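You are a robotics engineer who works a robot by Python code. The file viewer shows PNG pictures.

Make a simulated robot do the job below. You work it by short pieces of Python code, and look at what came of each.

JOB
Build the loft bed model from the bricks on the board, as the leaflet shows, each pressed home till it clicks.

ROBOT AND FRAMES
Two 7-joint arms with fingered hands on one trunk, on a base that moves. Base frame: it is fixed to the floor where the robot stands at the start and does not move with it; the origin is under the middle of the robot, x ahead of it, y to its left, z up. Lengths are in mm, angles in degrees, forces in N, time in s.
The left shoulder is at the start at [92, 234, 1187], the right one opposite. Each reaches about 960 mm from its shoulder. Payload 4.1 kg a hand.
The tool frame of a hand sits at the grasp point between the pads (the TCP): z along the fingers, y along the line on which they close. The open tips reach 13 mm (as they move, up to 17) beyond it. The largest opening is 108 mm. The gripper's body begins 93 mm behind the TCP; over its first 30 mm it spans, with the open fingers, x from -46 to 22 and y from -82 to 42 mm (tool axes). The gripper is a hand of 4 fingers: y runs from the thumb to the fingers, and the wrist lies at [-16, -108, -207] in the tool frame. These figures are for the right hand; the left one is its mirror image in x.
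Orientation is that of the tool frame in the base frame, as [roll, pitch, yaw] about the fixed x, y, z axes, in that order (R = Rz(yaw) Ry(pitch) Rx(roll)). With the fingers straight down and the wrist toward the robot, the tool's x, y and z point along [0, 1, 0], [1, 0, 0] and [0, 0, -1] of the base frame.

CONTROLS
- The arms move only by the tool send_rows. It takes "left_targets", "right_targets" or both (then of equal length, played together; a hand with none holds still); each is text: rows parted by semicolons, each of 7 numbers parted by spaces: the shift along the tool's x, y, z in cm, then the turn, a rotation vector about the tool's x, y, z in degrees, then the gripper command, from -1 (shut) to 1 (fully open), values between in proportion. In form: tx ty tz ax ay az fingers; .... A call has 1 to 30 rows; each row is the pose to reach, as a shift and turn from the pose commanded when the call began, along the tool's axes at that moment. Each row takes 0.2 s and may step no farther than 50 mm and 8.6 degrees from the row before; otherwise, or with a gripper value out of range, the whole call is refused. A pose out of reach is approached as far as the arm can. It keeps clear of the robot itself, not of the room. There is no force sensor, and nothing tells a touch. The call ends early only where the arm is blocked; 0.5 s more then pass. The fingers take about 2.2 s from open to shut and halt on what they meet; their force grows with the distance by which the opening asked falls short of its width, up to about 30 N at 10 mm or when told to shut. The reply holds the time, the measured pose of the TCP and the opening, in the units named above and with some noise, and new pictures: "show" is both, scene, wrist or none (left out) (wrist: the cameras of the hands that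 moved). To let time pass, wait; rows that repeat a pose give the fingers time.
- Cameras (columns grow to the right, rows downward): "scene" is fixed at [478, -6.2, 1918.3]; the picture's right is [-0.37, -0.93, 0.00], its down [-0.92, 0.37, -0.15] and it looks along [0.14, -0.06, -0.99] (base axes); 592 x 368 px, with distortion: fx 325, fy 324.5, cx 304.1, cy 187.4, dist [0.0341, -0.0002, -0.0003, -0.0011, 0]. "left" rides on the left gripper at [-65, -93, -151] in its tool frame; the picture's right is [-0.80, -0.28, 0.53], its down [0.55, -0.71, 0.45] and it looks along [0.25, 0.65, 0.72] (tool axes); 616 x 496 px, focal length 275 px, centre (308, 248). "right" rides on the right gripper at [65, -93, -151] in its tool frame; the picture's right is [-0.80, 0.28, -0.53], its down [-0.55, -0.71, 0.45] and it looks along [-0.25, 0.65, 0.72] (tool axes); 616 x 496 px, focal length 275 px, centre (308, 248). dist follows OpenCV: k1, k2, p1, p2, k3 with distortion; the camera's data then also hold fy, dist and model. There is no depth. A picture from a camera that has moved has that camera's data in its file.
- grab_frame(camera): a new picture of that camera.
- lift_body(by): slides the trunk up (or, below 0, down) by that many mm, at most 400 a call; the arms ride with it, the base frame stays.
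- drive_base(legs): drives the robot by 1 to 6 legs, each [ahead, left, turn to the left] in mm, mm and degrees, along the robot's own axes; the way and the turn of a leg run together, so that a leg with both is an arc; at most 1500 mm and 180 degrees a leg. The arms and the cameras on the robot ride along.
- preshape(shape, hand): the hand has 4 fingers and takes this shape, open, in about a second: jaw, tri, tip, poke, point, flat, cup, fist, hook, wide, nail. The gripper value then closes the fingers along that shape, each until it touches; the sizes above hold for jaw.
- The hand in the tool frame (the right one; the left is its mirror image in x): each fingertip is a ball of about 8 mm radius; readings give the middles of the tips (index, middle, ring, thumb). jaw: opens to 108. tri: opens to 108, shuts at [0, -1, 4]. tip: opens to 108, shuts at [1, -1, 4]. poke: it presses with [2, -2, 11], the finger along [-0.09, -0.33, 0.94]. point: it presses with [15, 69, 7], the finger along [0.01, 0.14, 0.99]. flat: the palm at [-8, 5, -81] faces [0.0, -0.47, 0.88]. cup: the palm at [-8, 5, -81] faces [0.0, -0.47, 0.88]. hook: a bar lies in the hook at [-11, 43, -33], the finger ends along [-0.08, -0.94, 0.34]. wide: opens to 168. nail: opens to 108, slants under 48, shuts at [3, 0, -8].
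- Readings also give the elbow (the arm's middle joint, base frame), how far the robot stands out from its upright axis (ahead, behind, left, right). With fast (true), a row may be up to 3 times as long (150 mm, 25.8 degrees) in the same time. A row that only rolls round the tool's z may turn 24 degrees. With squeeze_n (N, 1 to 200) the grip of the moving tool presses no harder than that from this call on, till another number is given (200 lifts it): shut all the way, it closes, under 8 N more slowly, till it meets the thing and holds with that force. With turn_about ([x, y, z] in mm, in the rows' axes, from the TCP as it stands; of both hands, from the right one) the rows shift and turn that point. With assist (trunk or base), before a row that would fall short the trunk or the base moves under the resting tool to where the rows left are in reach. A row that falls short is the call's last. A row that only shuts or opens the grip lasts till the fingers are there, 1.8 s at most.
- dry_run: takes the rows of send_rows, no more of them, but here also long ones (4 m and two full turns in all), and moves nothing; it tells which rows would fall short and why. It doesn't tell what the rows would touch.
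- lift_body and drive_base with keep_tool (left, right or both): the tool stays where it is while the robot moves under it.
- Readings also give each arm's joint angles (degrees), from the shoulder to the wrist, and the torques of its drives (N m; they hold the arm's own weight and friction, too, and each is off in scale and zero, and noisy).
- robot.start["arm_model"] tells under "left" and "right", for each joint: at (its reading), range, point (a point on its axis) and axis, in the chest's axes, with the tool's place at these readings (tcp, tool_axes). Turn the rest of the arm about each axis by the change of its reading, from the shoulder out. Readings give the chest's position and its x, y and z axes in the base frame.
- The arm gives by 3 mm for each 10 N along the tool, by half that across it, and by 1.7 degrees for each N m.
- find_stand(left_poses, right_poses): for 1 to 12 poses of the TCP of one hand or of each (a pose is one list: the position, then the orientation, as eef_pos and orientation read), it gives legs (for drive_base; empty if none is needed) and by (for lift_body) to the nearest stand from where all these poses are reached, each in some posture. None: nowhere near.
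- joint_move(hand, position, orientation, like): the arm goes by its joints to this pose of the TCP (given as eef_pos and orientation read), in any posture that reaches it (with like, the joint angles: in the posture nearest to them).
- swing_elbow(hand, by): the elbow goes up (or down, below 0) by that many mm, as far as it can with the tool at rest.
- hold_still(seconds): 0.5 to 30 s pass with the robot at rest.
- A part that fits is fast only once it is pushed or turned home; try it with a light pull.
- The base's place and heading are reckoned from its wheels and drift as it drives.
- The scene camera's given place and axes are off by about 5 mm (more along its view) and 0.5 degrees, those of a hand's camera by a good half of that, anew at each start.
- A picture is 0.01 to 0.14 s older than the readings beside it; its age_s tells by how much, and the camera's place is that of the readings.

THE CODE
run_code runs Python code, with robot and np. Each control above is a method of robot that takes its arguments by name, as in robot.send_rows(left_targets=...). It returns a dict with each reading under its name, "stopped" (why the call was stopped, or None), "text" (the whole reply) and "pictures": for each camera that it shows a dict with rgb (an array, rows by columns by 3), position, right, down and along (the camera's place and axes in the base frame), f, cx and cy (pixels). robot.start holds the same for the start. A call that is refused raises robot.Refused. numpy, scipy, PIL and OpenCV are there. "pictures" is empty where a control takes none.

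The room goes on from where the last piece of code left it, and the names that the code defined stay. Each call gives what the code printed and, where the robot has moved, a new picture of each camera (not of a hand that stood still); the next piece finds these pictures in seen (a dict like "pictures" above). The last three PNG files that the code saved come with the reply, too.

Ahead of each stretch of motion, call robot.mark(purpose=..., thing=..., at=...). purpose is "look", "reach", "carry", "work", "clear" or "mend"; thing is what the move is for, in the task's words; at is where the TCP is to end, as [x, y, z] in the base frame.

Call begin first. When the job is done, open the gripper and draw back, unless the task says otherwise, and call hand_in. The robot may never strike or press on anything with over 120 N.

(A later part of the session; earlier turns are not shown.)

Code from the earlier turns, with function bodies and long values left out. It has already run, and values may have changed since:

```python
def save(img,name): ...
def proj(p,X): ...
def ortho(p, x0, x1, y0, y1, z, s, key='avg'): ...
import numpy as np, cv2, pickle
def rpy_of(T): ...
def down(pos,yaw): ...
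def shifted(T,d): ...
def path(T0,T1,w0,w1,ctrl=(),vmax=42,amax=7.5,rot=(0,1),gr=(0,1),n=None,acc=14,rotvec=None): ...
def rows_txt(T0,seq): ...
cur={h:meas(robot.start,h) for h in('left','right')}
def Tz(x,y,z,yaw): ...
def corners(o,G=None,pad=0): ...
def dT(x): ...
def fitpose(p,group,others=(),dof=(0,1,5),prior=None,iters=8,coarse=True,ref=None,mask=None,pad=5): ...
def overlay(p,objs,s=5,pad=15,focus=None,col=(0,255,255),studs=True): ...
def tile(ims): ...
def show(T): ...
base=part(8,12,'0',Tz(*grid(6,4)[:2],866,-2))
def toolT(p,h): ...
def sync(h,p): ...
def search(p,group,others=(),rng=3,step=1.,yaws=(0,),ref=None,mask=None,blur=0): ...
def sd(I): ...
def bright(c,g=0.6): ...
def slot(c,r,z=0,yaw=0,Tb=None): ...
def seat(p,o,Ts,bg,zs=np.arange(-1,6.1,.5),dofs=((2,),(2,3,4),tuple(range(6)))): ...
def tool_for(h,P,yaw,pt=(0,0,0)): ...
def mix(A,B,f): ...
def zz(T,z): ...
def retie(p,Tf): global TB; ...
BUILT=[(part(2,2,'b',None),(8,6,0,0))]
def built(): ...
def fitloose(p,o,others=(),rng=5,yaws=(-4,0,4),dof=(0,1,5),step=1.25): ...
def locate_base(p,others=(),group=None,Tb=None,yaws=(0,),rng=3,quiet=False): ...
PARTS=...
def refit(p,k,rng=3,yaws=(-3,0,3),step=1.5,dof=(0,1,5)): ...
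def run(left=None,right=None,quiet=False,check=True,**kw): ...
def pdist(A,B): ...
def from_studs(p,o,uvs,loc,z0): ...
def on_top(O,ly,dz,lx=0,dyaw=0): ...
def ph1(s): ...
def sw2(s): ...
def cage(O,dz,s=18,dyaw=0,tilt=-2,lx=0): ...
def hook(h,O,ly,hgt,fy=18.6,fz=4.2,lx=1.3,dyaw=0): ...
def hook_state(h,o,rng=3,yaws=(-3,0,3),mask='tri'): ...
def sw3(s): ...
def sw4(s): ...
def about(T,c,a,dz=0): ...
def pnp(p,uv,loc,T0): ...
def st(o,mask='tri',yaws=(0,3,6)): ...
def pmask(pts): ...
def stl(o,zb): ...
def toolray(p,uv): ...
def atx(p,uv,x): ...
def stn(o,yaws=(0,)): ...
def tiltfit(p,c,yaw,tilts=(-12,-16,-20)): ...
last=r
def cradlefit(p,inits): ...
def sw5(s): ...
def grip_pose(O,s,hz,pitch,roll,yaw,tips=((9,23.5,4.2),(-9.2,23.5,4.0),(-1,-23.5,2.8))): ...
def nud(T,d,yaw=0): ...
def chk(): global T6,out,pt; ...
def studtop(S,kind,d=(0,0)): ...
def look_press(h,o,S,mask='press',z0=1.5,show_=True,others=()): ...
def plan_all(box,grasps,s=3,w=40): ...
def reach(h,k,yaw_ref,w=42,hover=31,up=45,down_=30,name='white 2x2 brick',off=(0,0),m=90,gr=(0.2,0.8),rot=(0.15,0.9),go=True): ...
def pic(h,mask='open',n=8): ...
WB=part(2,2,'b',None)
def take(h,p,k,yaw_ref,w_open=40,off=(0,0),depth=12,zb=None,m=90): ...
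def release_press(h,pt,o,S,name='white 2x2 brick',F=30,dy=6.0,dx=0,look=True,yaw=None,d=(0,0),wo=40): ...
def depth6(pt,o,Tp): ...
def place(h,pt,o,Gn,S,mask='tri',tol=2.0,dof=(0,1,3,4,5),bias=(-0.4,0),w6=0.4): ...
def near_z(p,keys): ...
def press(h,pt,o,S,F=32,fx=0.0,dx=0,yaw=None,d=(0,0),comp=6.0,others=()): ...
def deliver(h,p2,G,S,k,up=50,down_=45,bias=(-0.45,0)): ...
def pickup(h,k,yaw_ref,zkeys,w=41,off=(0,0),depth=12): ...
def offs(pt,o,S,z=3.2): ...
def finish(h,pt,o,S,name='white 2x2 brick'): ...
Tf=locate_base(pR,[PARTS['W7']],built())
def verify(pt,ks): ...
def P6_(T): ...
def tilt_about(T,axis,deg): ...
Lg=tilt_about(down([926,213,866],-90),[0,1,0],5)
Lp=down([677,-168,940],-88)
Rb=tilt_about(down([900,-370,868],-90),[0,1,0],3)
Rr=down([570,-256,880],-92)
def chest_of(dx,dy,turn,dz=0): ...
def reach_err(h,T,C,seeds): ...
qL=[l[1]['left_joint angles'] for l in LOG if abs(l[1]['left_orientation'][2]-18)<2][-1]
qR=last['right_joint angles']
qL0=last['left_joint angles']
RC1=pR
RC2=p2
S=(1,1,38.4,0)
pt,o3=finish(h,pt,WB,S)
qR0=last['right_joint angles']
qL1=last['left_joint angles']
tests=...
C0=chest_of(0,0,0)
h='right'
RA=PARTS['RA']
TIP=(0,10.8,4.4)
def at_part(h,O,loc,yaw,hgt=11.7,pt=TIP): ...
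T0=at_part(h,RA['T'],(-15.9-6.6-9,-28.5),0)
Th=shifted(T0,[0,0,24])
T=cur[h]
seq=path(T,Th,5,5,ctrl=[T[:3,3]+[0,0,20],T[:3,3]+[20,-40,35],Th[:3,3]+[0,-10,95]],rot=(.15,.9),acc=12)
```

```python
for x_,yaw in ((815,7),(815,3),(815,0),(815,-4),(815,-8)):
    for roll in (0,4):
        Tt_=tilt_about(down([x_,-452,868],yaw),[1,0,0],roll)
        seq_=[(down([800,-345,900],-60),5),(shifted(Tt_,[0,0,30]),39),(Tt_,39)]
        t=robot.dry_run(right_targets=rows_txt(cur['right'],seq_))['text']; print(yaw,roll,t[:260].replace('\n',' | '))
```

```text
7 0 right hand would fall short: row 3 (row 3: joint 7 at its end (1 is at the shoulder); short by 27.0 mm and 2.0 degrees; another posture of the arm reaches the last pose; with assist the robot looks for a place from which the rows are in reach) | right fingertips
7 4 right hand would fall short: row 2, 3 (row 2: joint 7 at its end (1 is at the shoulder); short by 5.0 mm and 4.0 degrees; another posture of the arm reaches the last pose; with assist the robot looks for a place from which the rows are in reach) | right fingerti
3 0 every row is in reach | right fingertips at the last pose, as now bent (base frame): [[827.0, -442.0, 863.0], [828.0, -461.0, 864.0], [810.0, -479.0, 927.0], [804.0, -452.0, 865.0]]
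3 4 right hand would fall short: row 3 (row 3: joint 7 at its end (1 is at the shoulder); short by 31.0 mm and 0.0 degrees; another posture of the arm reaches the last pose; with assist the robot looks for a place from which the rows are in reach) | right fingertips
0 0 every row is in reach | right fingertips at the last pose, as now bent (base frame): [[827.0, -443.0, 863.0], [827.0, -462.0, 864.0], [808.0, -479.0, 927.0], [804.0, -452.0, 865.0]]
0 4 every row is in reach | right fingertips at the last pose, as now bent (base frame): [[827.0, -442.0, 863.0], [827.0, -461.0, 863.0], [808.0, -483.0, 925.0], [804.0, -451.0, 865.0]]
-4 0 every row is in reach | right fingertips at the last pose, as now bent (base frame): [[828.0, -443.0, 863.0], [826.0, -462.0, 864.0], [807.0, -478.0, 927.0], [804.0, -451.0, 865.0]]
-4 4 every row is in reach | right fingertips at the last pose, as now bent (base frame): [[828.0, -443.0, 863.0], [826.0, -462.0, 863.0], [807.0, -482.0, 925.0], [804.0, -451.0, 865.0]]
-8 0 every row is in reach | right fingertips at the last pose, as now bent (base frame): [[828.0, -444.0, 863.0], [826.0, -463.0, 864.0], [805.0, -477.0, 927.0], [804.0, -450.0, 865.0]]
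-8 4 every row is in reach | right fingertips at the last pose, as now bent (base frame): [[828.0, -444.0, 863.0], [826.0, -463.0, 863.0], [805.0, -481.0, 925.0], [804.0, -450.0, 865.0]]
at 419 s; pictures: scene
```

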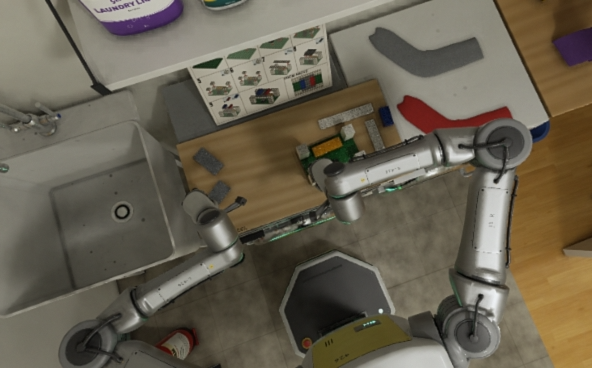

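```python
robot.mark(purpose='reach',thing='white 2x12 plate',at=list(T0[:3,3]))
r=run(right=seq)
p=pic(h,'press'); refit(p,'RA',yaws=(-1,0,1)); refit(p,'RB',yaws=(-1,0,1)); refit(p,'Blue')
Tf=locate_base(p,[],built()); pt=retie(p,Tf); verify(pt,[13,12])
print(show(toolT(p,h)),p['tips'][[0,1,3]].tolist())
save(overlay(p,[PARTS['RA'],PARTS['RB'],PARTS['Blue']],s=3,pad=15),'a.png')
```

```text
right t 421.8 [744.0, -324.0, 902.6] [-179.7, 0.1, 87.3] m-cmd [ 0.7 -0.4  0.5] [-0.1  0.3  0.3] m-raw [-2.4  0.2  1. ] chest z 1169.0 w 5.1 tips [[8.5, 10.9, 4.8], [-10.4, 10.3, 3.9], [0.5, -11.6, 2.9]] 
RA  loose [ 787.45 -298.04  862.      0.      0.     -3.12] 0.68 [0.04 0.03 0.04]
RB  loose [ 648.64 -359.6   862.      0.      0.     -2.71] 0.88 [0.02 0.02 0.02]
Blue  loose [ 733.79 -420.96  862.      0.      0.     -6.64] 0.86 [0.03 0.03 0.07]
base [ 675.06 -194.05  863.07   -0.08    0.17    1.75] 0.794
(11, 7, 38.4, 0)  seat (2,) [-0.    0.    0.19  0.    0.   -0.  ] 0.804 [0.03]
  seat (2, 3, 4) [-0.    0.    0.94 -0.37 -1.24 -0.  ] 0.824 [0.06 0.04 0.11]
(1, 7, 38.4, 0)Traceback (most recent call last):
  File "code231", line 4, in <module>
    Tf=locate_base(p,[],built()); pt=retie(p,Tf); verify(pt,[13,12])
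                                                  ~~~~~~^^^^^^^^^^^^
  File "code203", line 6, in verify
    print(BUILT[k][1],end=''); seat(pt,BUILT[k][0],slot(*BUILT[k][1]),[base]+[b for i,b in enumerate(built()) if i!=k],dofs=((2,),(2,3,4)))
                               ~~~~^^^^^^^^^^^^^^^^^^^^^^^^^^^^^^^^^^^^^^^^^^^^^^^^^^^^^^^^^^^^^^^^^^^^^^^^^^^^^^^^^^^^^^^^^^^^^^^^^^^^^^^^
  File "code28", line 3, in seat
    v=View(p,[dict(o,T=Ts)],pad=6,ss=2); sc=[score(v,[dict(o,T=Ts@Tz(0,0,z,0))]+bg) for z in zs]; z=zs[int(np.argmin(sc))]
ValueError: zero-size array to reduction operation minimum which has no identity
at 422 s; pictures: scene, right
```

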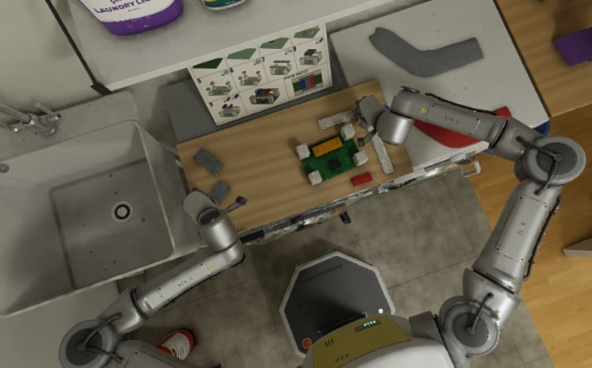

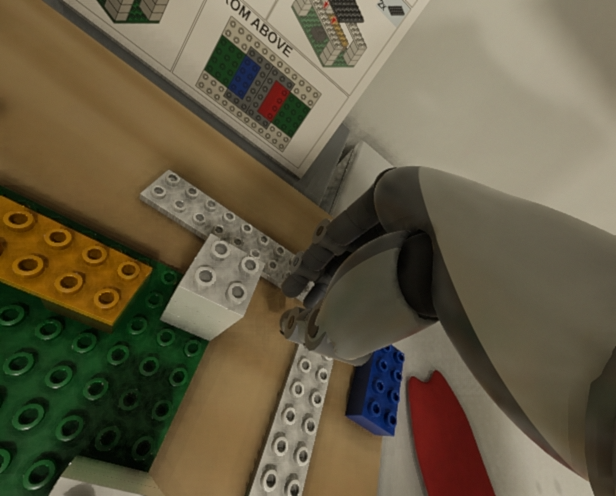

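```python
def verify(pt,ks):
    for k in ks:
        print(BUILT[k][1],end='')
        try: seat(pt,BUILT[k][0],slot(*BUILT[k][1]),[base]+[b for i,b in enumerate(built()) if i!=k],dofs=((2,),(2,3,4)))
        except Exception as e: print(' not in view')
O=zz(PARTS['RA']['T'],862.6); sync(h,p); T=cur[h]
T0=at_part(h,O,(-15.9-6.6-7,-29),0); T1=at_part(h,O,(-15.9-6.6+24,-29),0)
robot.mark(purpose='work',thing='white 2x12 plate',at=list(T1[:3,3]))
seq=[(zz(mix(T,T0,.5),T[2,3]-6),5),(zz(T0,T0[2,3]+7),5),(zz(T0,T0[2,3]+1),5)]+[(mix(T0,T1,f),5) for f in (.15,.4,.68,.9,1)]
r=run(right=seq)
p=pic(h,'press'); PARTS['RA']['T']=O@Tz(20,0,0,5); refit(p,'RA',rng=6,yaws=(-4,-2,0,2,4),dof=(0,1,2,5))
Tt=toolT(p,h); print([(np.linalg.inv(PARTS['RA']['T'])@Tt@[*t,1])[:3].round(1).tolist() for t in p['tips'][[0,1,3]]])
save(overlay(p,[PARTS['RA'],PARTS['Blue']],s=4,pad=15),'a.png')
```

```text
right t 423.8 [776.0, -324.7, 877.3] [-179.7, 0.1, 86.8] m-cmd [-0.6  1.8 -1.4] [-0.1  0.3 -0.1] m-raw [-2.3  1.6 -0.2] chest z 1168.9 w 5.5 tips [[8.8, 10.4, 4.9], [-10.4, 10.3, 3.9], [0.5, -11.6, 2.9]] 
RA  loose [ 805.88 -296.95  861.42    0.      0.      6.3 ] 0.81 [0.05 0.02 0.06 0.02]
[[-21.2, -17.5, 11.6], [-24.4, -36.4, 12.6], [-44.2, -22.1, 13.7]]
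at 424 s; pictures: scene, right, a.png
```

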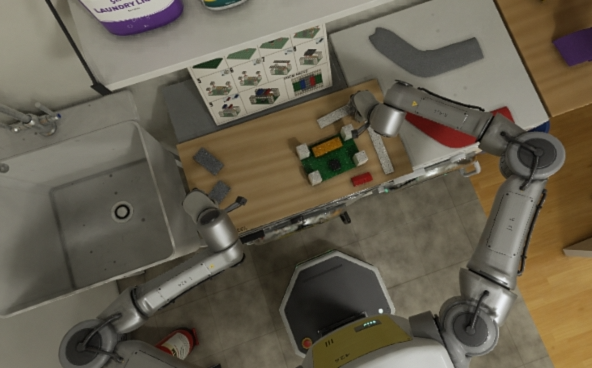

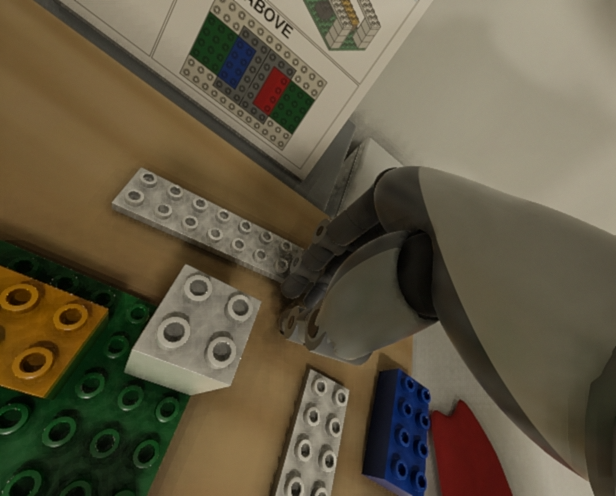

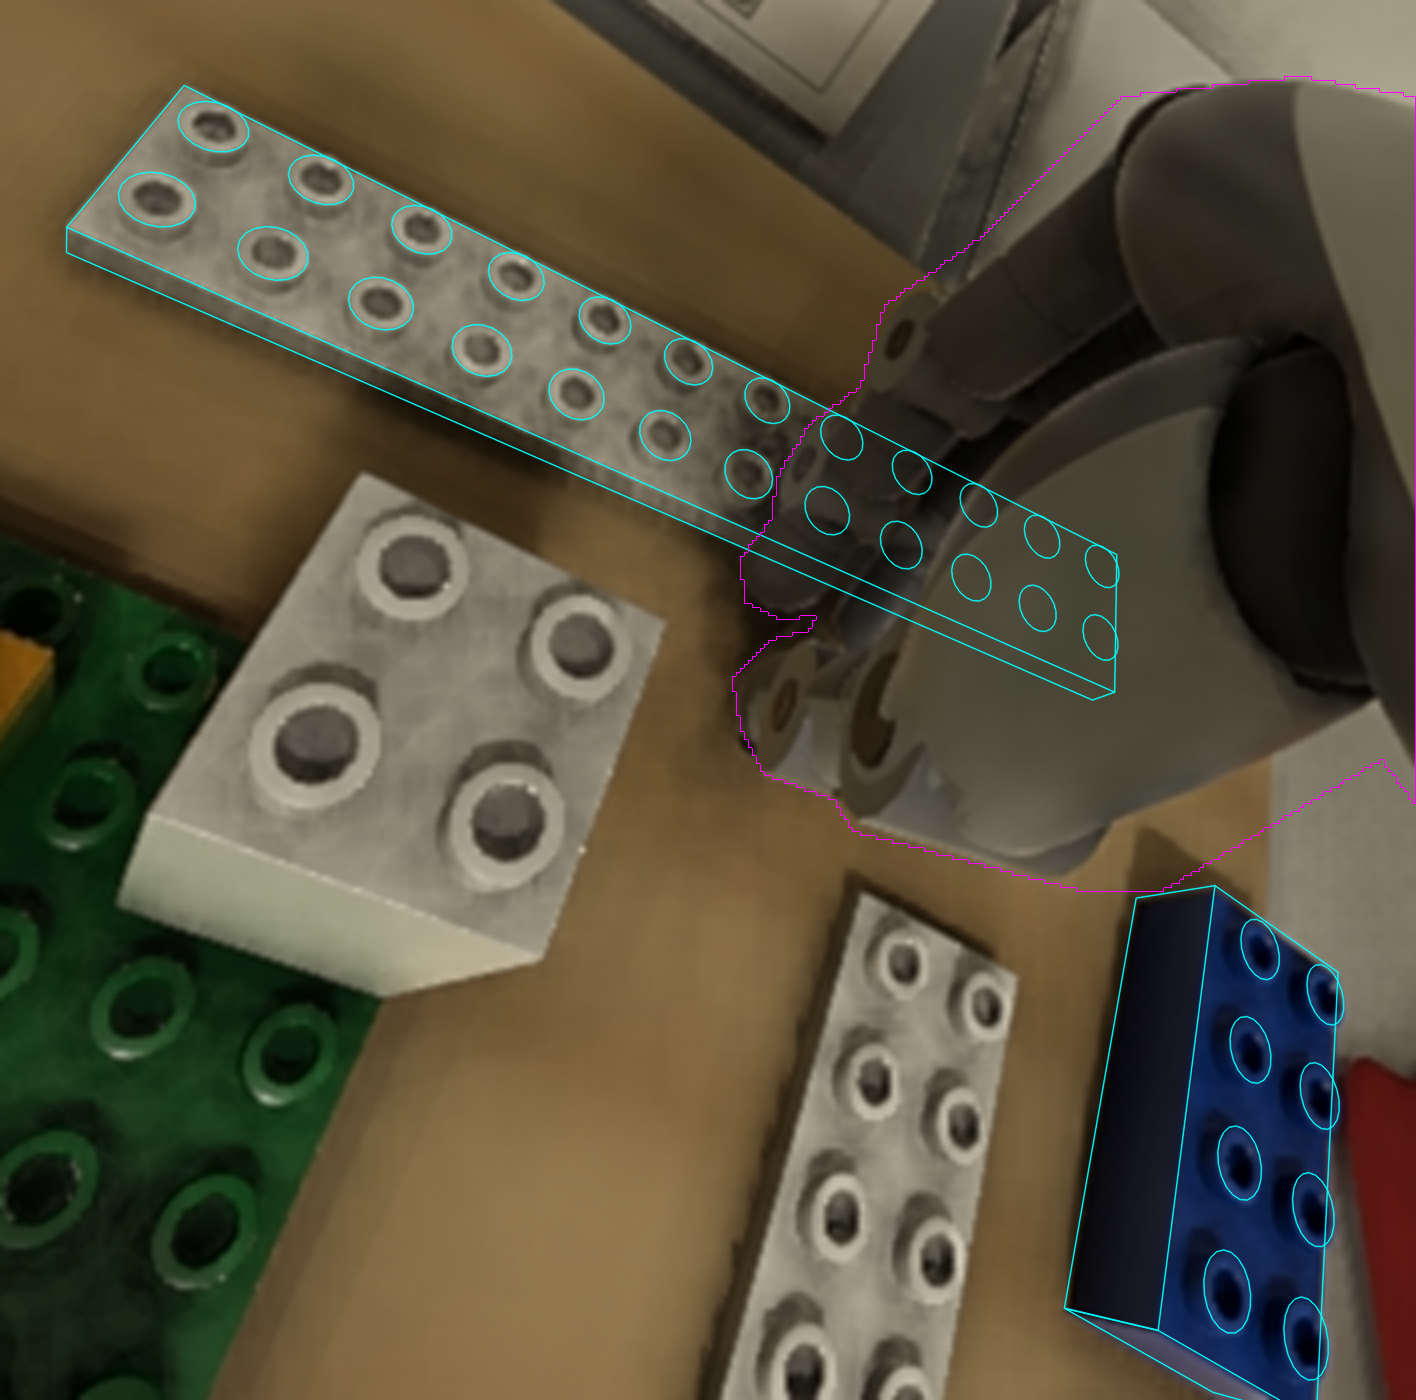

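```python
def edge_scan(p,a,b,z,n=8,half=8):
    "board edge near the world segment a-b: strongest colour step"
    a=np.array(a,float);b=np.array(b,float); d=(b-a)/np.linalg.norm(b-a); nn=np.array([-d[1],d[0]]); out=[]
    g=(p['avg'][...,0]-p['avg'][...,2])/(p['avg'].sum(-1)+10)
    for f in np.linspace(0,1,n):
        s=np.arange(-half,half,.25); P=np.c_[a+(b-a)*f+np.outer(s,nn),np.full(len(s),z)]; uv=proj(p,P).astype(np.float32)
        v=cv2.remap(g.astype(np.float32),uv[None,:,0],uv[None,:,1],cv2.INTER_CUBIC)[0]; gr=np.abs(np.gradient(np.convolve(v,np.ones(5)/5,'same')))[4:-4]
        out.append(P[4:-4][np.argmax(gr),:2])
    return np.array(out)
print(edge_scan(RC1,(825,-434),(868,-436),861.5,5).round(1).tolist(), edge_scan(RC2,(825,-434),(868,-436),861.4,5).round(1).tolist())
print(edge_scan(RC1,(600,-424),(690,-428),861.5,4).round(1).tolist())
print('back',edge_scan(RC1,(877,-425),(881,-330),861.5,5).round(1).tolist())
O=zz(PARTS['RA']['T'],861.6); sync(h,p); T=cur[h]
T0=at_part(h,O,(0,95.9+5.3+7),-90); Th=shifted(T0,[0,0,22])
seq=path(T,Th,5,5,ctrl=[T[:3,3]+[-3,0,60],T[:3,3]+[25,10,95],Th[:3,3]+[10,-10,70]],rot=(.2,.92),acc=12)
print([(s[0][:3,3].round(0).tolist(),round(rpy_of(s[0])[2]-90)) for s in seq])
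```

```text
[[824.9, -436.7], [835.7, -435.0], [846.3, -439.0], [857.1, -438.0], [868.2, -431.0]] [[825.2, -429.3], [835.9, -431.3], [846.5, -435.7], [857.4, -431.8], [868.2, -431.5]]
[[600.0, -424.0], [629.8, -429.8], [660.3, -419.9], [690.3, -422.0]]
back [[876.0, -425.0], [877.5, -401.2], [879.0, -377.5], [879.5, -353.7], [881.5, -330.0]]
[([776.0, -325.0, 884.0], -3), ([776.0, -324.0, 902.0], -3), ([782.0, -315.0, 929.0], -4), ([787.0, -299.0, 945.0], -11), ([791.0, -287.0, 951.0], -19), ([793.0, -276.0, 953.0], -26), ([794.0, -265.0, 955.0], -34), ([796.0, -255.0, 955.0], -41), ([797.0, -245.0, 954.0], -48), ([797.0, -235.0, 952.0], -56), ([798.0, -225.0, 949.0], -63), ([798.0, -214.0, 944.0], -71), ([797.0, -201.0, 936.0], -78), ([796.0, -187.0, 922.0], -83), ([794.0, -180.0, 905.0], -84), ([793.0, -179.0, 900.0], -84)]
at 424 s; pictures: none, as the robot has not moved
```

```python
RC4=p
robot.mark(purpose='reach',thing='white 2x12 plate',at=list(T0[:3,3]))
r=run(right=seq)
p=pic(h,'press'); refit(p,'RA',rng=3,yaws=(-1,0,1),dof=(0,1,2,5)); RC5=p
def orthog2(p,x0,x1,y0,y1,z,s,step=10):
    c=bright(np.clip(ortho(p,x0,x1,y0,y1,z,s),0,255)).copy()
    for y in range(int(np.ceil(y0/step))*step,int(y1),step):
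        u=int((y1-y)*s); 
        for v in range(0,c.shape[0],40): cv2.line(c,(u,v),(u,v+6),(255,0,0),1)
        cv2.putText(c,str(y),(u-16,22),0,0.4,(255,255,0),1)
    for x in range(int(np.ceil(x0/20))*20,int(x1),20):
        v=int((x1-x)*s); cv2.line(c,(0,v),(10,v),(255,0,0),1); cv2.putText(c,str(x),(12,v+4),0,0.4,(255,255,0),1)
    return c
save(tile([orthog2(q,760,890,-460,-405,861.6,7) for q in (RC1,RC2,RC4,RC5)]),'a.png')
```

```text
right t 427.9 [792.3, -178.9, 901.2] [-180.0, -0.5, 6.4] m-cmd [-0.5 -0.2  1.5] [ 0.1 -0.5  0.1] m-raw [-2.7  1.3  1.5] chest z 1168.0 w 5.6 tips [[8.8, 10.5, 3.9], [-10.4, 10.3, 3.9], [0.5, -11.6, 2.9]] 
RA  loose [ 806.01 -296.89  860.25    0.      0.      6.44] 0.75 [0.06 0.1  0.1  0.04]
at 428 s; pictures: scene, right, a.png
```

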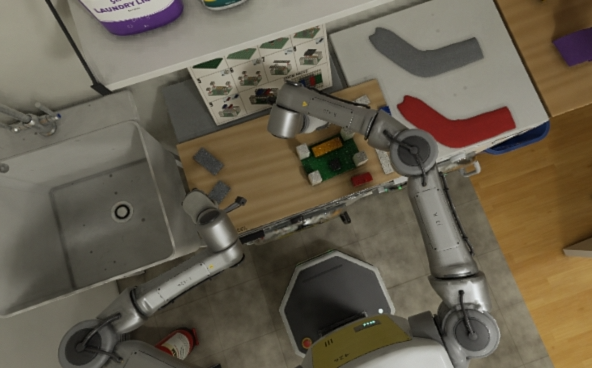

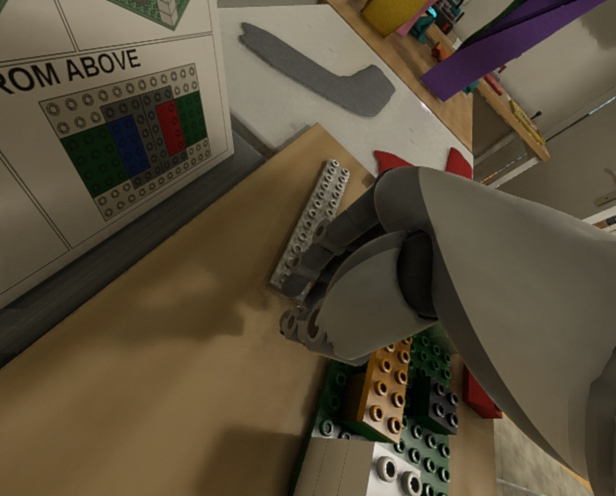

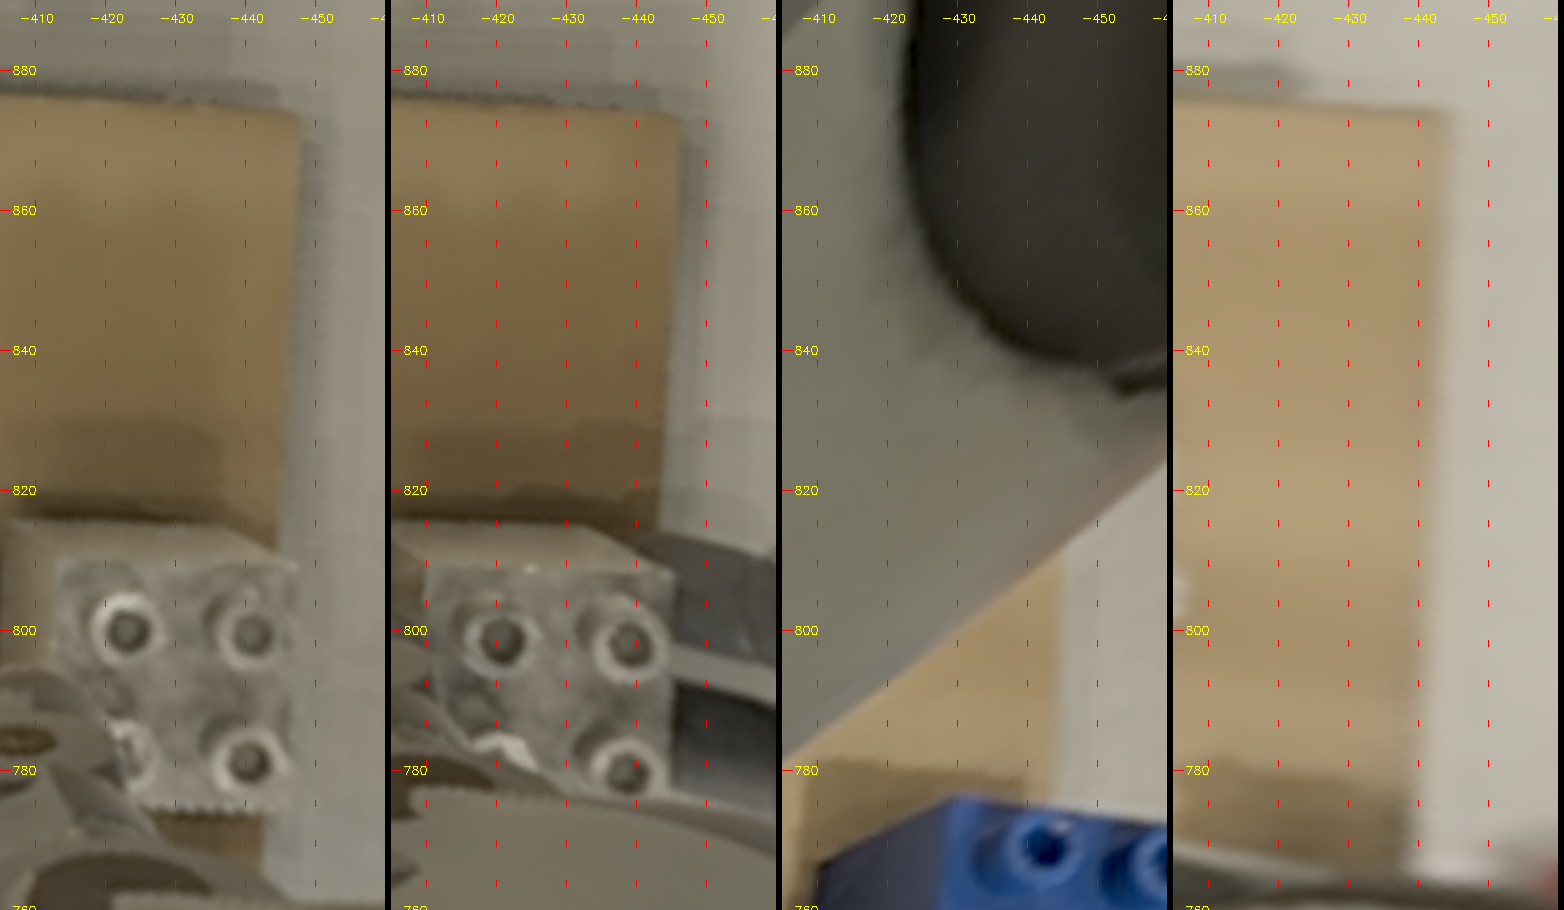

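```python
def unicycle(O,axis,segs,ds=1.0):
    "part poses along a pushed path; axis: heading of travel in the part's frame (deg); segs: (length, turn)"
    out=[O.copy()]; s=[0]
    for L,tn in segs:
        n=max(int(L/ds),1)
        for i in range(n):
            a=np.radians(axis); out.append(out[-1]@Tz(0,0,0,tn/n/2)@Tz(np.cos(a)*L/n,np.sin(a)*L/n,0,tn/n/2)); s.append(s[-1]+L/n)
    return out,np.array(s)
def sched(L,vmax=18,acc=7,v0=0):
    "path lengths per row with a soft start and stop"
    for n in range(2,60):
        v=np.minimum(np.minimum(v0+acc*np.arange(1,n+1),acc*0.8*(np.arange(n,0,-1)-.4)),vmax)
        if v.sum()>=L: return np.cumsum(v)/v.sum()*L
def push_rows(h,O,loc,hyaw,axis,segs,hgt=11.7,vmax=18,w=5,v0=0,pt=TIP):
    Os,s=unicycle(O,axis,segs); return [(at_part(h,Os[int(np.argmin(abs(s-x)))],loc,hyaw,hgt,pt),w) for x in sched(s[-1],vmax,v0=v0)],Os[-1]
O=fitloose(p,dict(PARTS['RA'],T=zz(PARTS['RA']['T'],861.0)),rng=1,yaws=(0,))['T']; O=zz(O,861.3); sync(h,p); T=cur[h]
T0=at_part(h,O,(0,95.9+5.3+5),-90); T1=at_part(h,O,(0,95.9+5.3),-90)
rows,Oe=push_rows(h,O,(0,95.9+5.3),-90,-90,[(55,0),(70,-6)],v0=4); print(show(Oe))
robot.mark(purpose='work',thing='white 2x12 plate',at=[812,-360,878])
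r=run(right=[(zz(mix(T,T0,.6),T[2,3]-6),5),(zz(T0,T0[2,3]+7),5),(zz(T0,T0[2,3]+1),5),(T1,5)]+rows)
p=pic(h,'press'); PARTS['RA']['T']=Oe; refit(p,'RA',rng=4.5,yaws=(-3,-1.5,0,1.5,3),dof=(0,1,2,5))
Tt=toolT(p,h); print([(np.linalg.inv(PARTS['RA']['T'])@Tt@[*t,1])[:3].round(1).tolist() for t in p['tips'][[0,1,3]]])
save(overlay(p,[PARTS['RA']],s=5,pad=25),'a.png'); save(orthog2(p,740,890,-600,-420,853,5,20),'b.png')
```

```text
loose [ 806.16 -296.06  861.      0.      0.      6.45] 0.74 [0.05 0.05 0.04]
[ 816.55 -420.55  861.3     0.      0.      0.45]
right t 430.9 [814.9, -308.7, 876.0] [-179.9, 0.4, 0.3] m-cmd [-0.8 -0.1 -1.4] [ 0.1  0.4 -0.2] m-raw [-2.3  0.8  0.4] chest z 1168.0 w 5.6 tips [[9.7, 10.4, 4.3], [-10.4, 10.3, 3.9], [0.5, -11.6, 2.9]] 
RA  loose [ 818.98 -419.99  858.28    0.      0.      1.44] 0.08 [0.33 0.9  0.72 0.27]
[[8.3, 100.3, 13.5], [-11.8, 100.8, 14.1], [-0.5, 122.5, 15.0]]
at 431 s; pictures: scene, right, a.png, b.png
```

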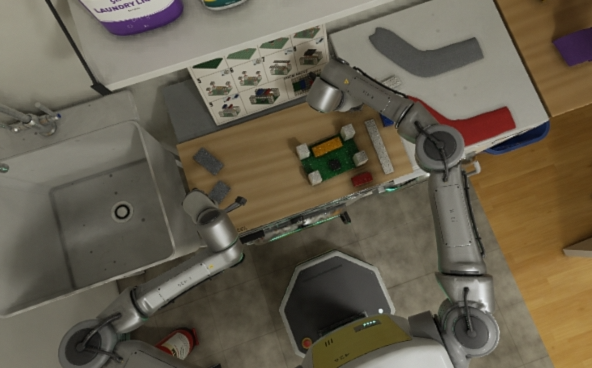

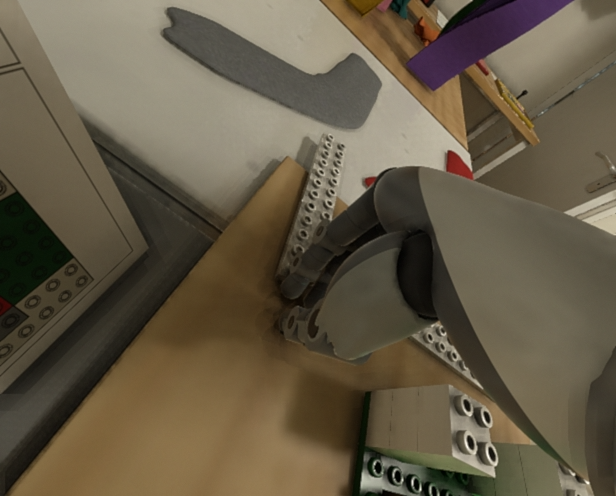

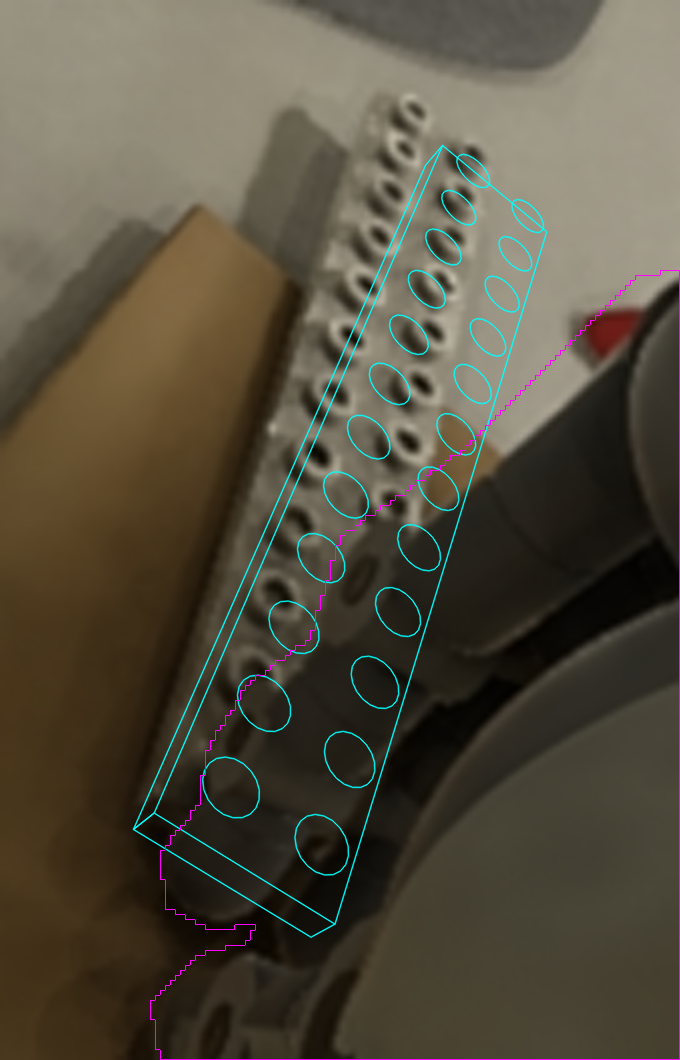

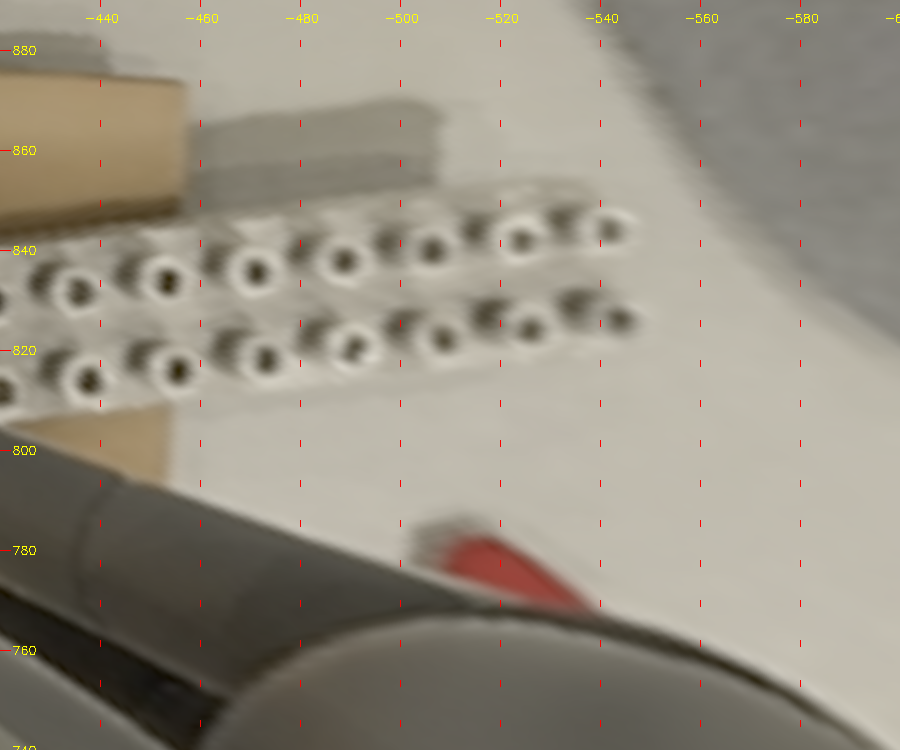

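```python
PARTS['RA']['T']=Tz(828,-420,861.3,7); refit(p,'RA',rng=4.5,yaws=(-2,-1,0,1,2),dof=(0,1,2,5))
Tt=toolT(p,h); print([(np.linalg.inv(PARTS['RA']['T'])@Tt@[*t,1])[:3].round(1).tolist() for t in p['tips'][[0,1,3]]])
save(overlay(p,[PARTS['RA']],s=5,pad=25),'a.png'); save(orthog2(p,740,930,-640,-420,853,4,20),'b.png')
```

```text
RA  loose [ 829.16 -422.46  859.82    0.      0.      6.76] 0.79 [0.04 0.08 0.07 0.03]
[[7.7, 102.7, 12.0], [-12.3, 105.1, 12.5], [1.0, 125.6, 13.5]]
at 431 s; pictures: a.png, b.png
```

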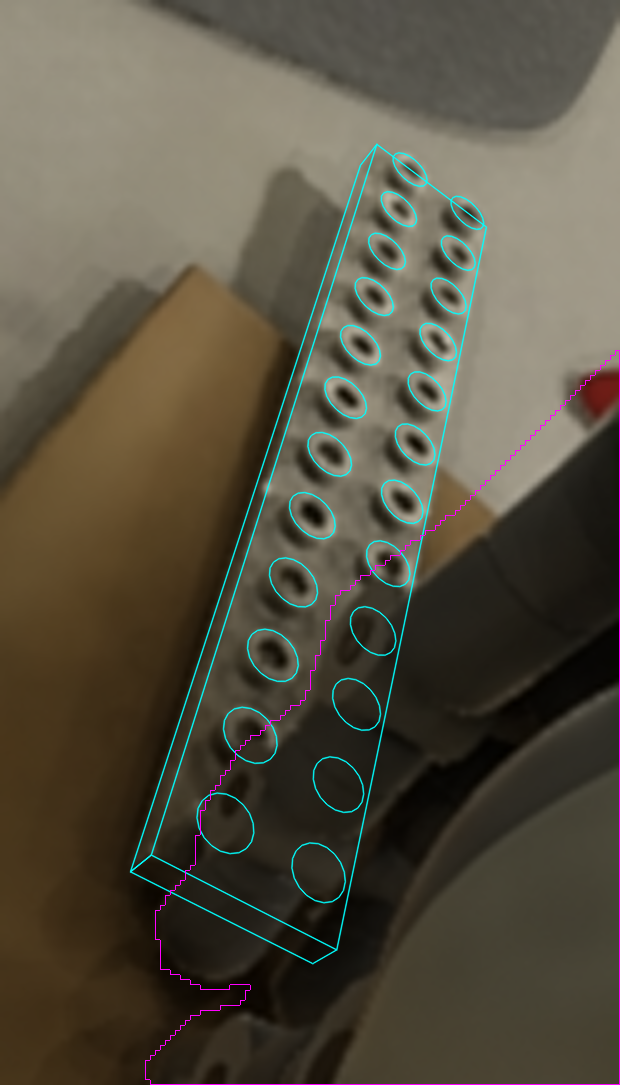

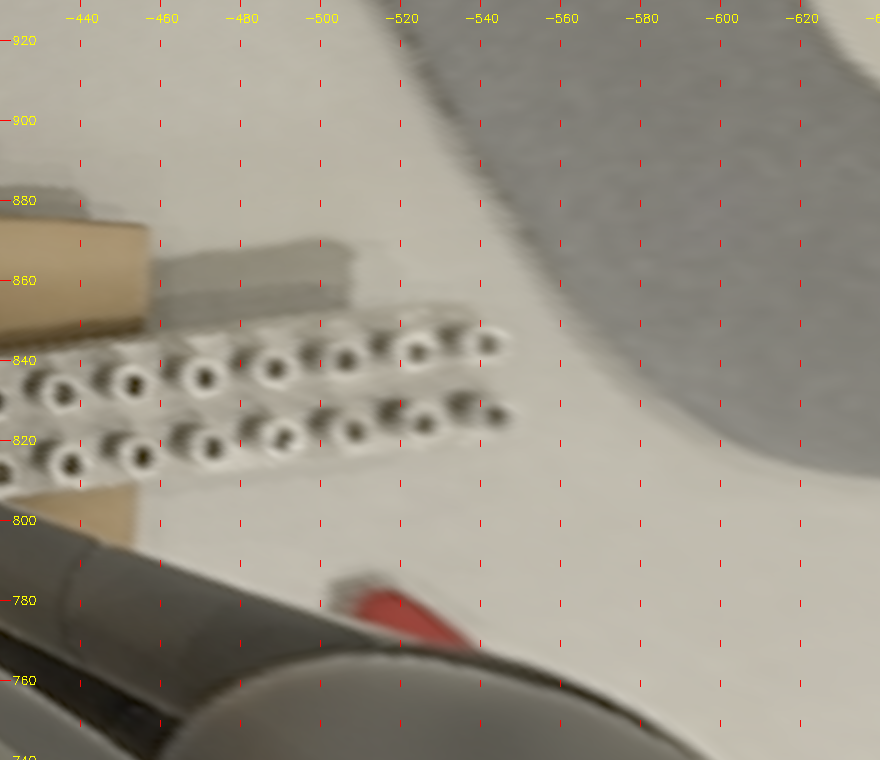

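```python
o=fitloose(p,dict(PARTS['RA'],T=zz(PARTS['RA']['T'],861.3)),rng=2,step=1,yaws=(0,)); O=o['T']; sync(h,p); T=cur[h]
Grel=np.linalg.inv(O)@zz(T,T[2,3]+0.5); Os,s=unicycle(O,-90,[(43.5,-11.5)]); print(show(Os[-1]))
rows=[(Os[int(np.argmin(abs(s-x)))]@Grel,5) for x in sched(s[-1],10,5)]
Te=rows[-1][0]
for yaw in (-2,-4,-6):
    Tt_=tilt_about(down([830,-465,868],yaw),[1,0,0],4)
    t=robot.dry_run(right_targets=rows_txt(cur['right'],[(shifted(Te,[0,0,30]),5),(down([830,-420,905],-45),20),(shifted(Tt_,[0,0,30]),39),(Tt_,39)]))['text']; print(yaw,t[:160])
r=run(right=rows+[(shifted(Te,[0,0,z]),5) for z in (3,7,12,18,24)])
p=pic(h,'press'); RC6=p
def fit6(p,o,inits,others=(),rng=3,quiet=False):
    out=[]
    for T0 in inits:
        T1=search(p,[dict(o,T=T0)],others,rng=rng,step=1.5,yaws=(-2,0,2))
        T,I,e=fitpose(p,[dict(o,T=T1)],others,dof=range(6),coarse=False,iters=15); out.append((e,T))
        if not quiet: print('  fit6',show(T),round(e,3),sd(I))
    return max(out,key=lambda t:t[0])[1]
Tr=fit6(p,PARTS['RA'],[Os[-1]@dT([0,0,-2,6,0,0]),Os[-1]@dT([0,0,0,0,0,0]),Os[-1]@dT([0,0,-2,6,0,4])])
print(corners(dict(PARTS['RA'],T=Tr))[::2,:3].round(1))
save(overlay(p,[dict(PARTS['RA'],T=Tr)],s=5,pad=25),'a.png')
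```

```text
loose [ 829.57 -420.59  861.3     0.      0.      6.75] 0.75 [0.04 0.04 0.03]
[ 830.32 -464.01  861.3     0.      0.     -4.75]
-2 every row is in reach
right fingertips at the last pose, as now bent (base frame): [[840.0, -456.0, 865.0], [840.0, -475.0, 864.0], [821.0, -495.0, 925.0], [818
-4 every row is in reach
right fingertips at the last pose, as now bent (base frame): [[841.0, -456.0, 865.0], [839.0, -475.0, 864.0], [820.0, -495.0, 925.0], [818
-6 every row is in reach
right fingertips at the last pose, as now bent (base frame): [[841.0, -457.0, 865.0], [839.0, -475.0, 864.0], [819.0, -495.0, 925.0], [818
right t 433.4 [839.1, -351.2, 901.2] [-179.9, 0.4, -10.9] m-cmd [0.8 0.7 0.5] [-0.   0.   0.3] m-raw [-1.4  1.   1.1] chest z 1168.0 w 5.6 tips [[9.7, 10.4, 4.3], [-10.4, 10.3, 3.9], [0.5, -11.6, 2.9]] 
  fit6 [ 830.35 -463.48  859.78    6.51    0.16   -4.32] 0.831 [0.05 0.08 0.07 0.03 0.09 0.03]
  fit6 [ 830.07 -469.7   857.59    1.69   -1.82   -2.43] 0.291 [0.17 0.31 0.32 0.13 0.35 0.11]
  fit6 [ 830.11 -463.98  859.29    6.4     0.27   -4.26] 0.83 [0.05 0.08 0.07 0.03 0.1  0.03]
[[ 807.2 -557.4  848.9]
 [ 821.6 -367.2  870.7]
 [ 839.1 -559.8  848.9]
 [ 853.5 -369.6  870.6]]
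at 433 s; pictures: scene, right, a.png
```

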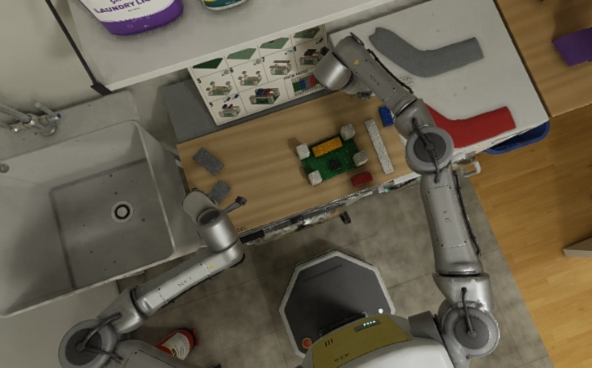

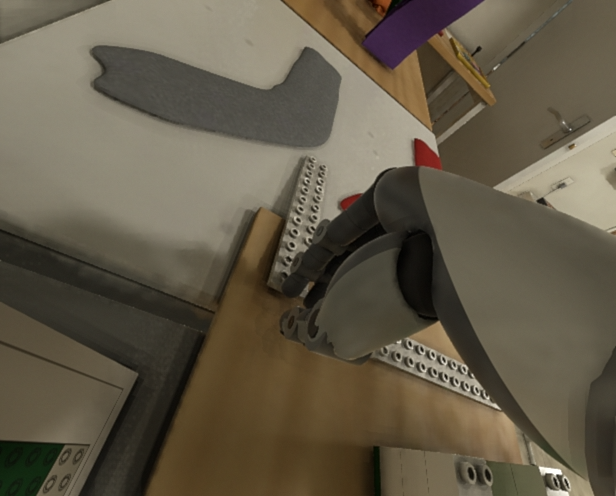

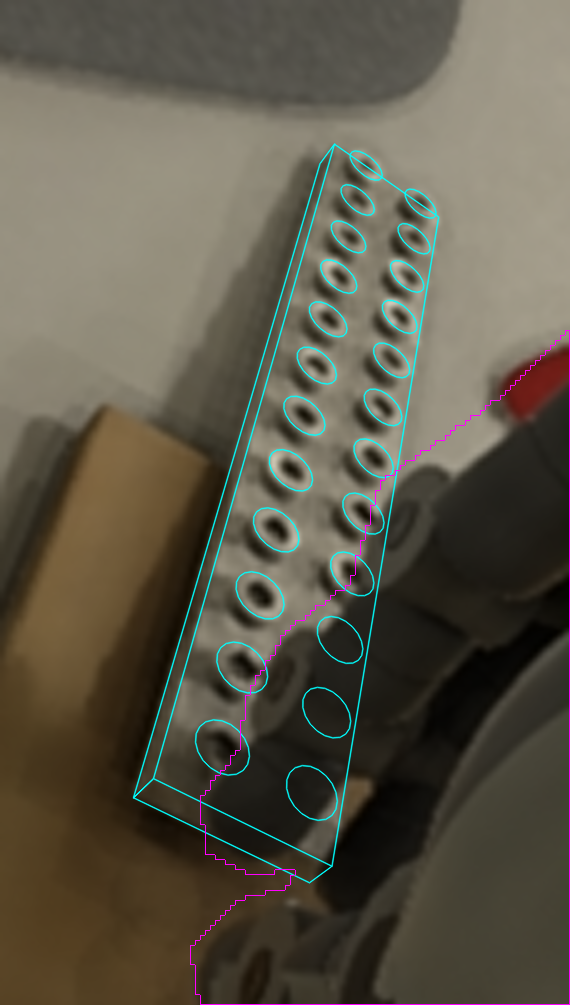

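```python
def pinch_pose(h,O,across,s=0,hz=3.5,under=0.0):
    "tool pose on a tilted plate; across: heading of thumb->fingers in the part's frame; s: shift along the tool's x; under: tilt left out (deg)"
    G=down([0,0,0],across); T=O@G
    if under:
        z=T[:3,2]; ax=np.cross(z,[0,0,-1]); T=tilt_about(T,ax/np.linalg.norm(ax),under)
    mid=np.array([-0.9 if h=='right' else 0.9,0,3.6])
    T[:3,3]=(O@[*(G[:3,0]*s)[:2],hz,1])[:3]-T[:3,:3]@mid
    return T
def tips_in(O,T,tips): return [(np.linalg.inv(O)@T@[*t,1])[:3].round(1).tolist() for t in np.array(tips)[[0,1,3]]]
RAo=dict(PARTS['RA'],T=Tr); sync(h,p); T=cur[h]
Tg=pinch_pose(h,Tr,0,s=-2.5,under=1.5); Th=shifted(Tg,[0,0,24]); print(show(Tg))
robot.mark(purpose='reach',thing='white 2x12 plate',at=list(Tg[:3,3]))
seq=path(T,Th,5,40,ctrl=[T[:3,3]+[0,-10,18],Th[:3,3]+[0,10,28]],rot=(0.0,0.92),gr=(0.25,0.85),acc=12)
r=run(right=seq)
p=pic(h,'open',n=10); Tr=fit6(p,RAo,[Tr]); RAo['T']=Tr; RC7=p
print(corners(RAo)[::2,:3].round(1)); print(tips_in(Tr,toolT(p,h),p['tips']))
save(overlay(p,[RAo],s=4,pad=25),'a.png'); save(orthog2(p,780,890,-480,-420,861.6,7),'b.png')
```

```text
[ 830.19 -465.77  866.64 -179.88   -5.01   85.67]
right t 437.8 [830.6, -465.5, 889.9] [180.0, -5.1, 85.3] m-cmd [ 0.4  0.3 -0.7] [ 0.1 -0.1 -0.4] m-raw [-1.1  1.4  0.5] chest z 1167.6 w 38.1 tips [[8.5, 27.9, 3.9], [-8.7, 28.2, 3.1], [-0.9, -28.2, 2.7]] 
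  fit6 [ 831.74 -466.46  859.01    5.9    -0.57   -4.37] 0.789 [0.04 0.02 0.06 0.05 0.09 0.03]
[[ 808.6 -560.5  849. ]
 [ 823.  -370.   868.7]
 [ 840.5 -562.9  849.3]
 [ 854.9 -372.5  869. ]]
[[26.4, 12.4, 26.2], [26.6, -4.8, 27.3], [-29.7, 3.4, 28.0]]
at 438 s; pictures: scene, right, a.png, b.png
```

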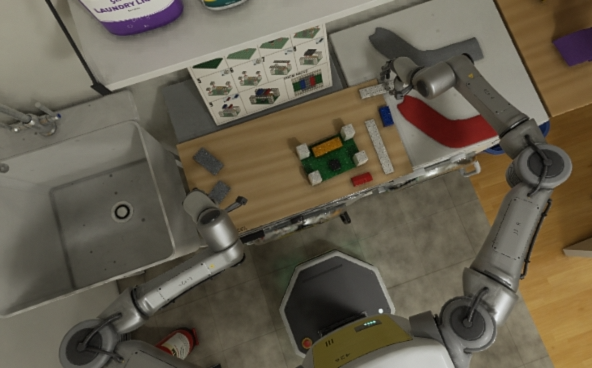

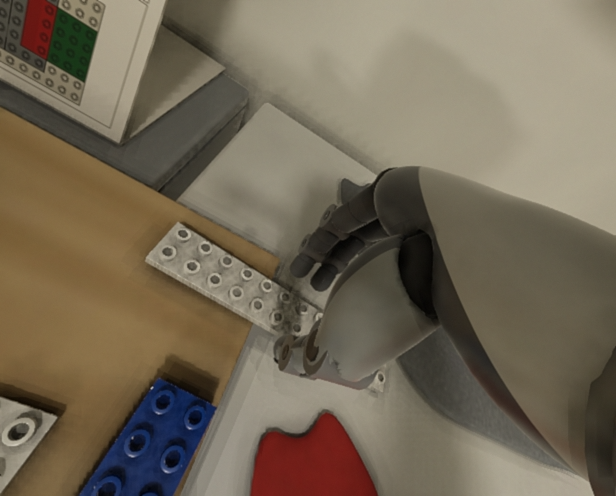

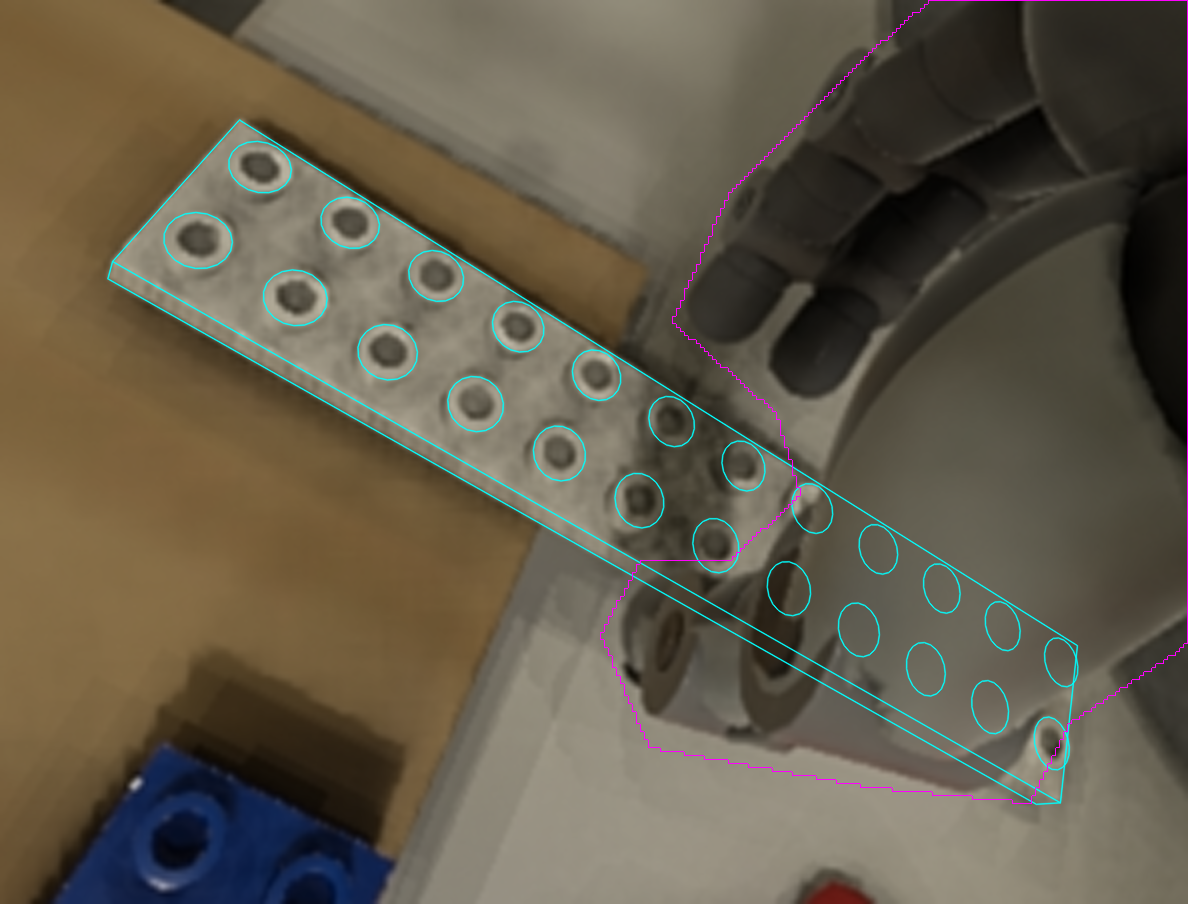

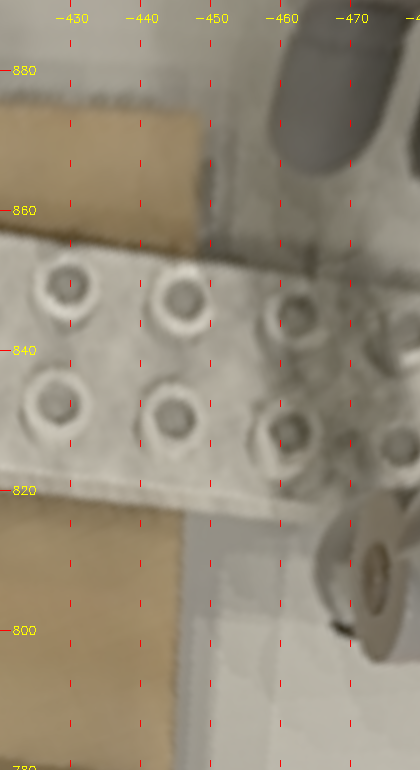

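```python
sync(h,p); T=cur[h]; Tg=pinch_pose(h,Tr,0,s=-3,hz=3.3,under=1.0)
r=run(right=path(T,Tg,40,39,ctrl=[zz(Tg,(T[2,3]*2+Tg[2,3])/3)[:3,3]],vmax=10,acc=6,rot=(0,.6)))
p=pic(h,'open',n=10); Tr=fit6(p,RAo,[Tr]); RAo['T']=Tr
print(corners(RAo)[::2,:3].round(1)); print(tips_in(Tr,toolT(p,h),p['tips']))
save(overlay(p,[RAo],s=4,pad=25),'a.png')
```

```text
right t 439.1 [830.6, -471.6, 866.2] [179.6, -4.9, 85.7] m-cmd [-0.9 -2.4  0.6] [-0.   0.1  0. ] m-raw [-2.5 -0.8  0.9] chest z 1167.6 w 38.1 tips [[8.5, 27.9, 3.9], [-8.7, 28.2, 3.1], [-0.9, -28.2, 2.7]] 
  fit6 [ 830.36 -467.78  858.8     5.99   -0.28   -4.38] 0.824 [0.03 0.01 0.04 0.03 0.06 0.02]
[[ 807.2 -561.8  848.7]
 [ 821.6 -371.4  868.7]
 [ 839.1 -564.2  848.9]
 [ 853.6 -373.8  868.9]]
[[27.5, 6.0, 4.4], [27.9, -11.2, 5.5], [-28.5, -3.5, 5.7]]
at 439 s; pictures: scene, right, a.png
```

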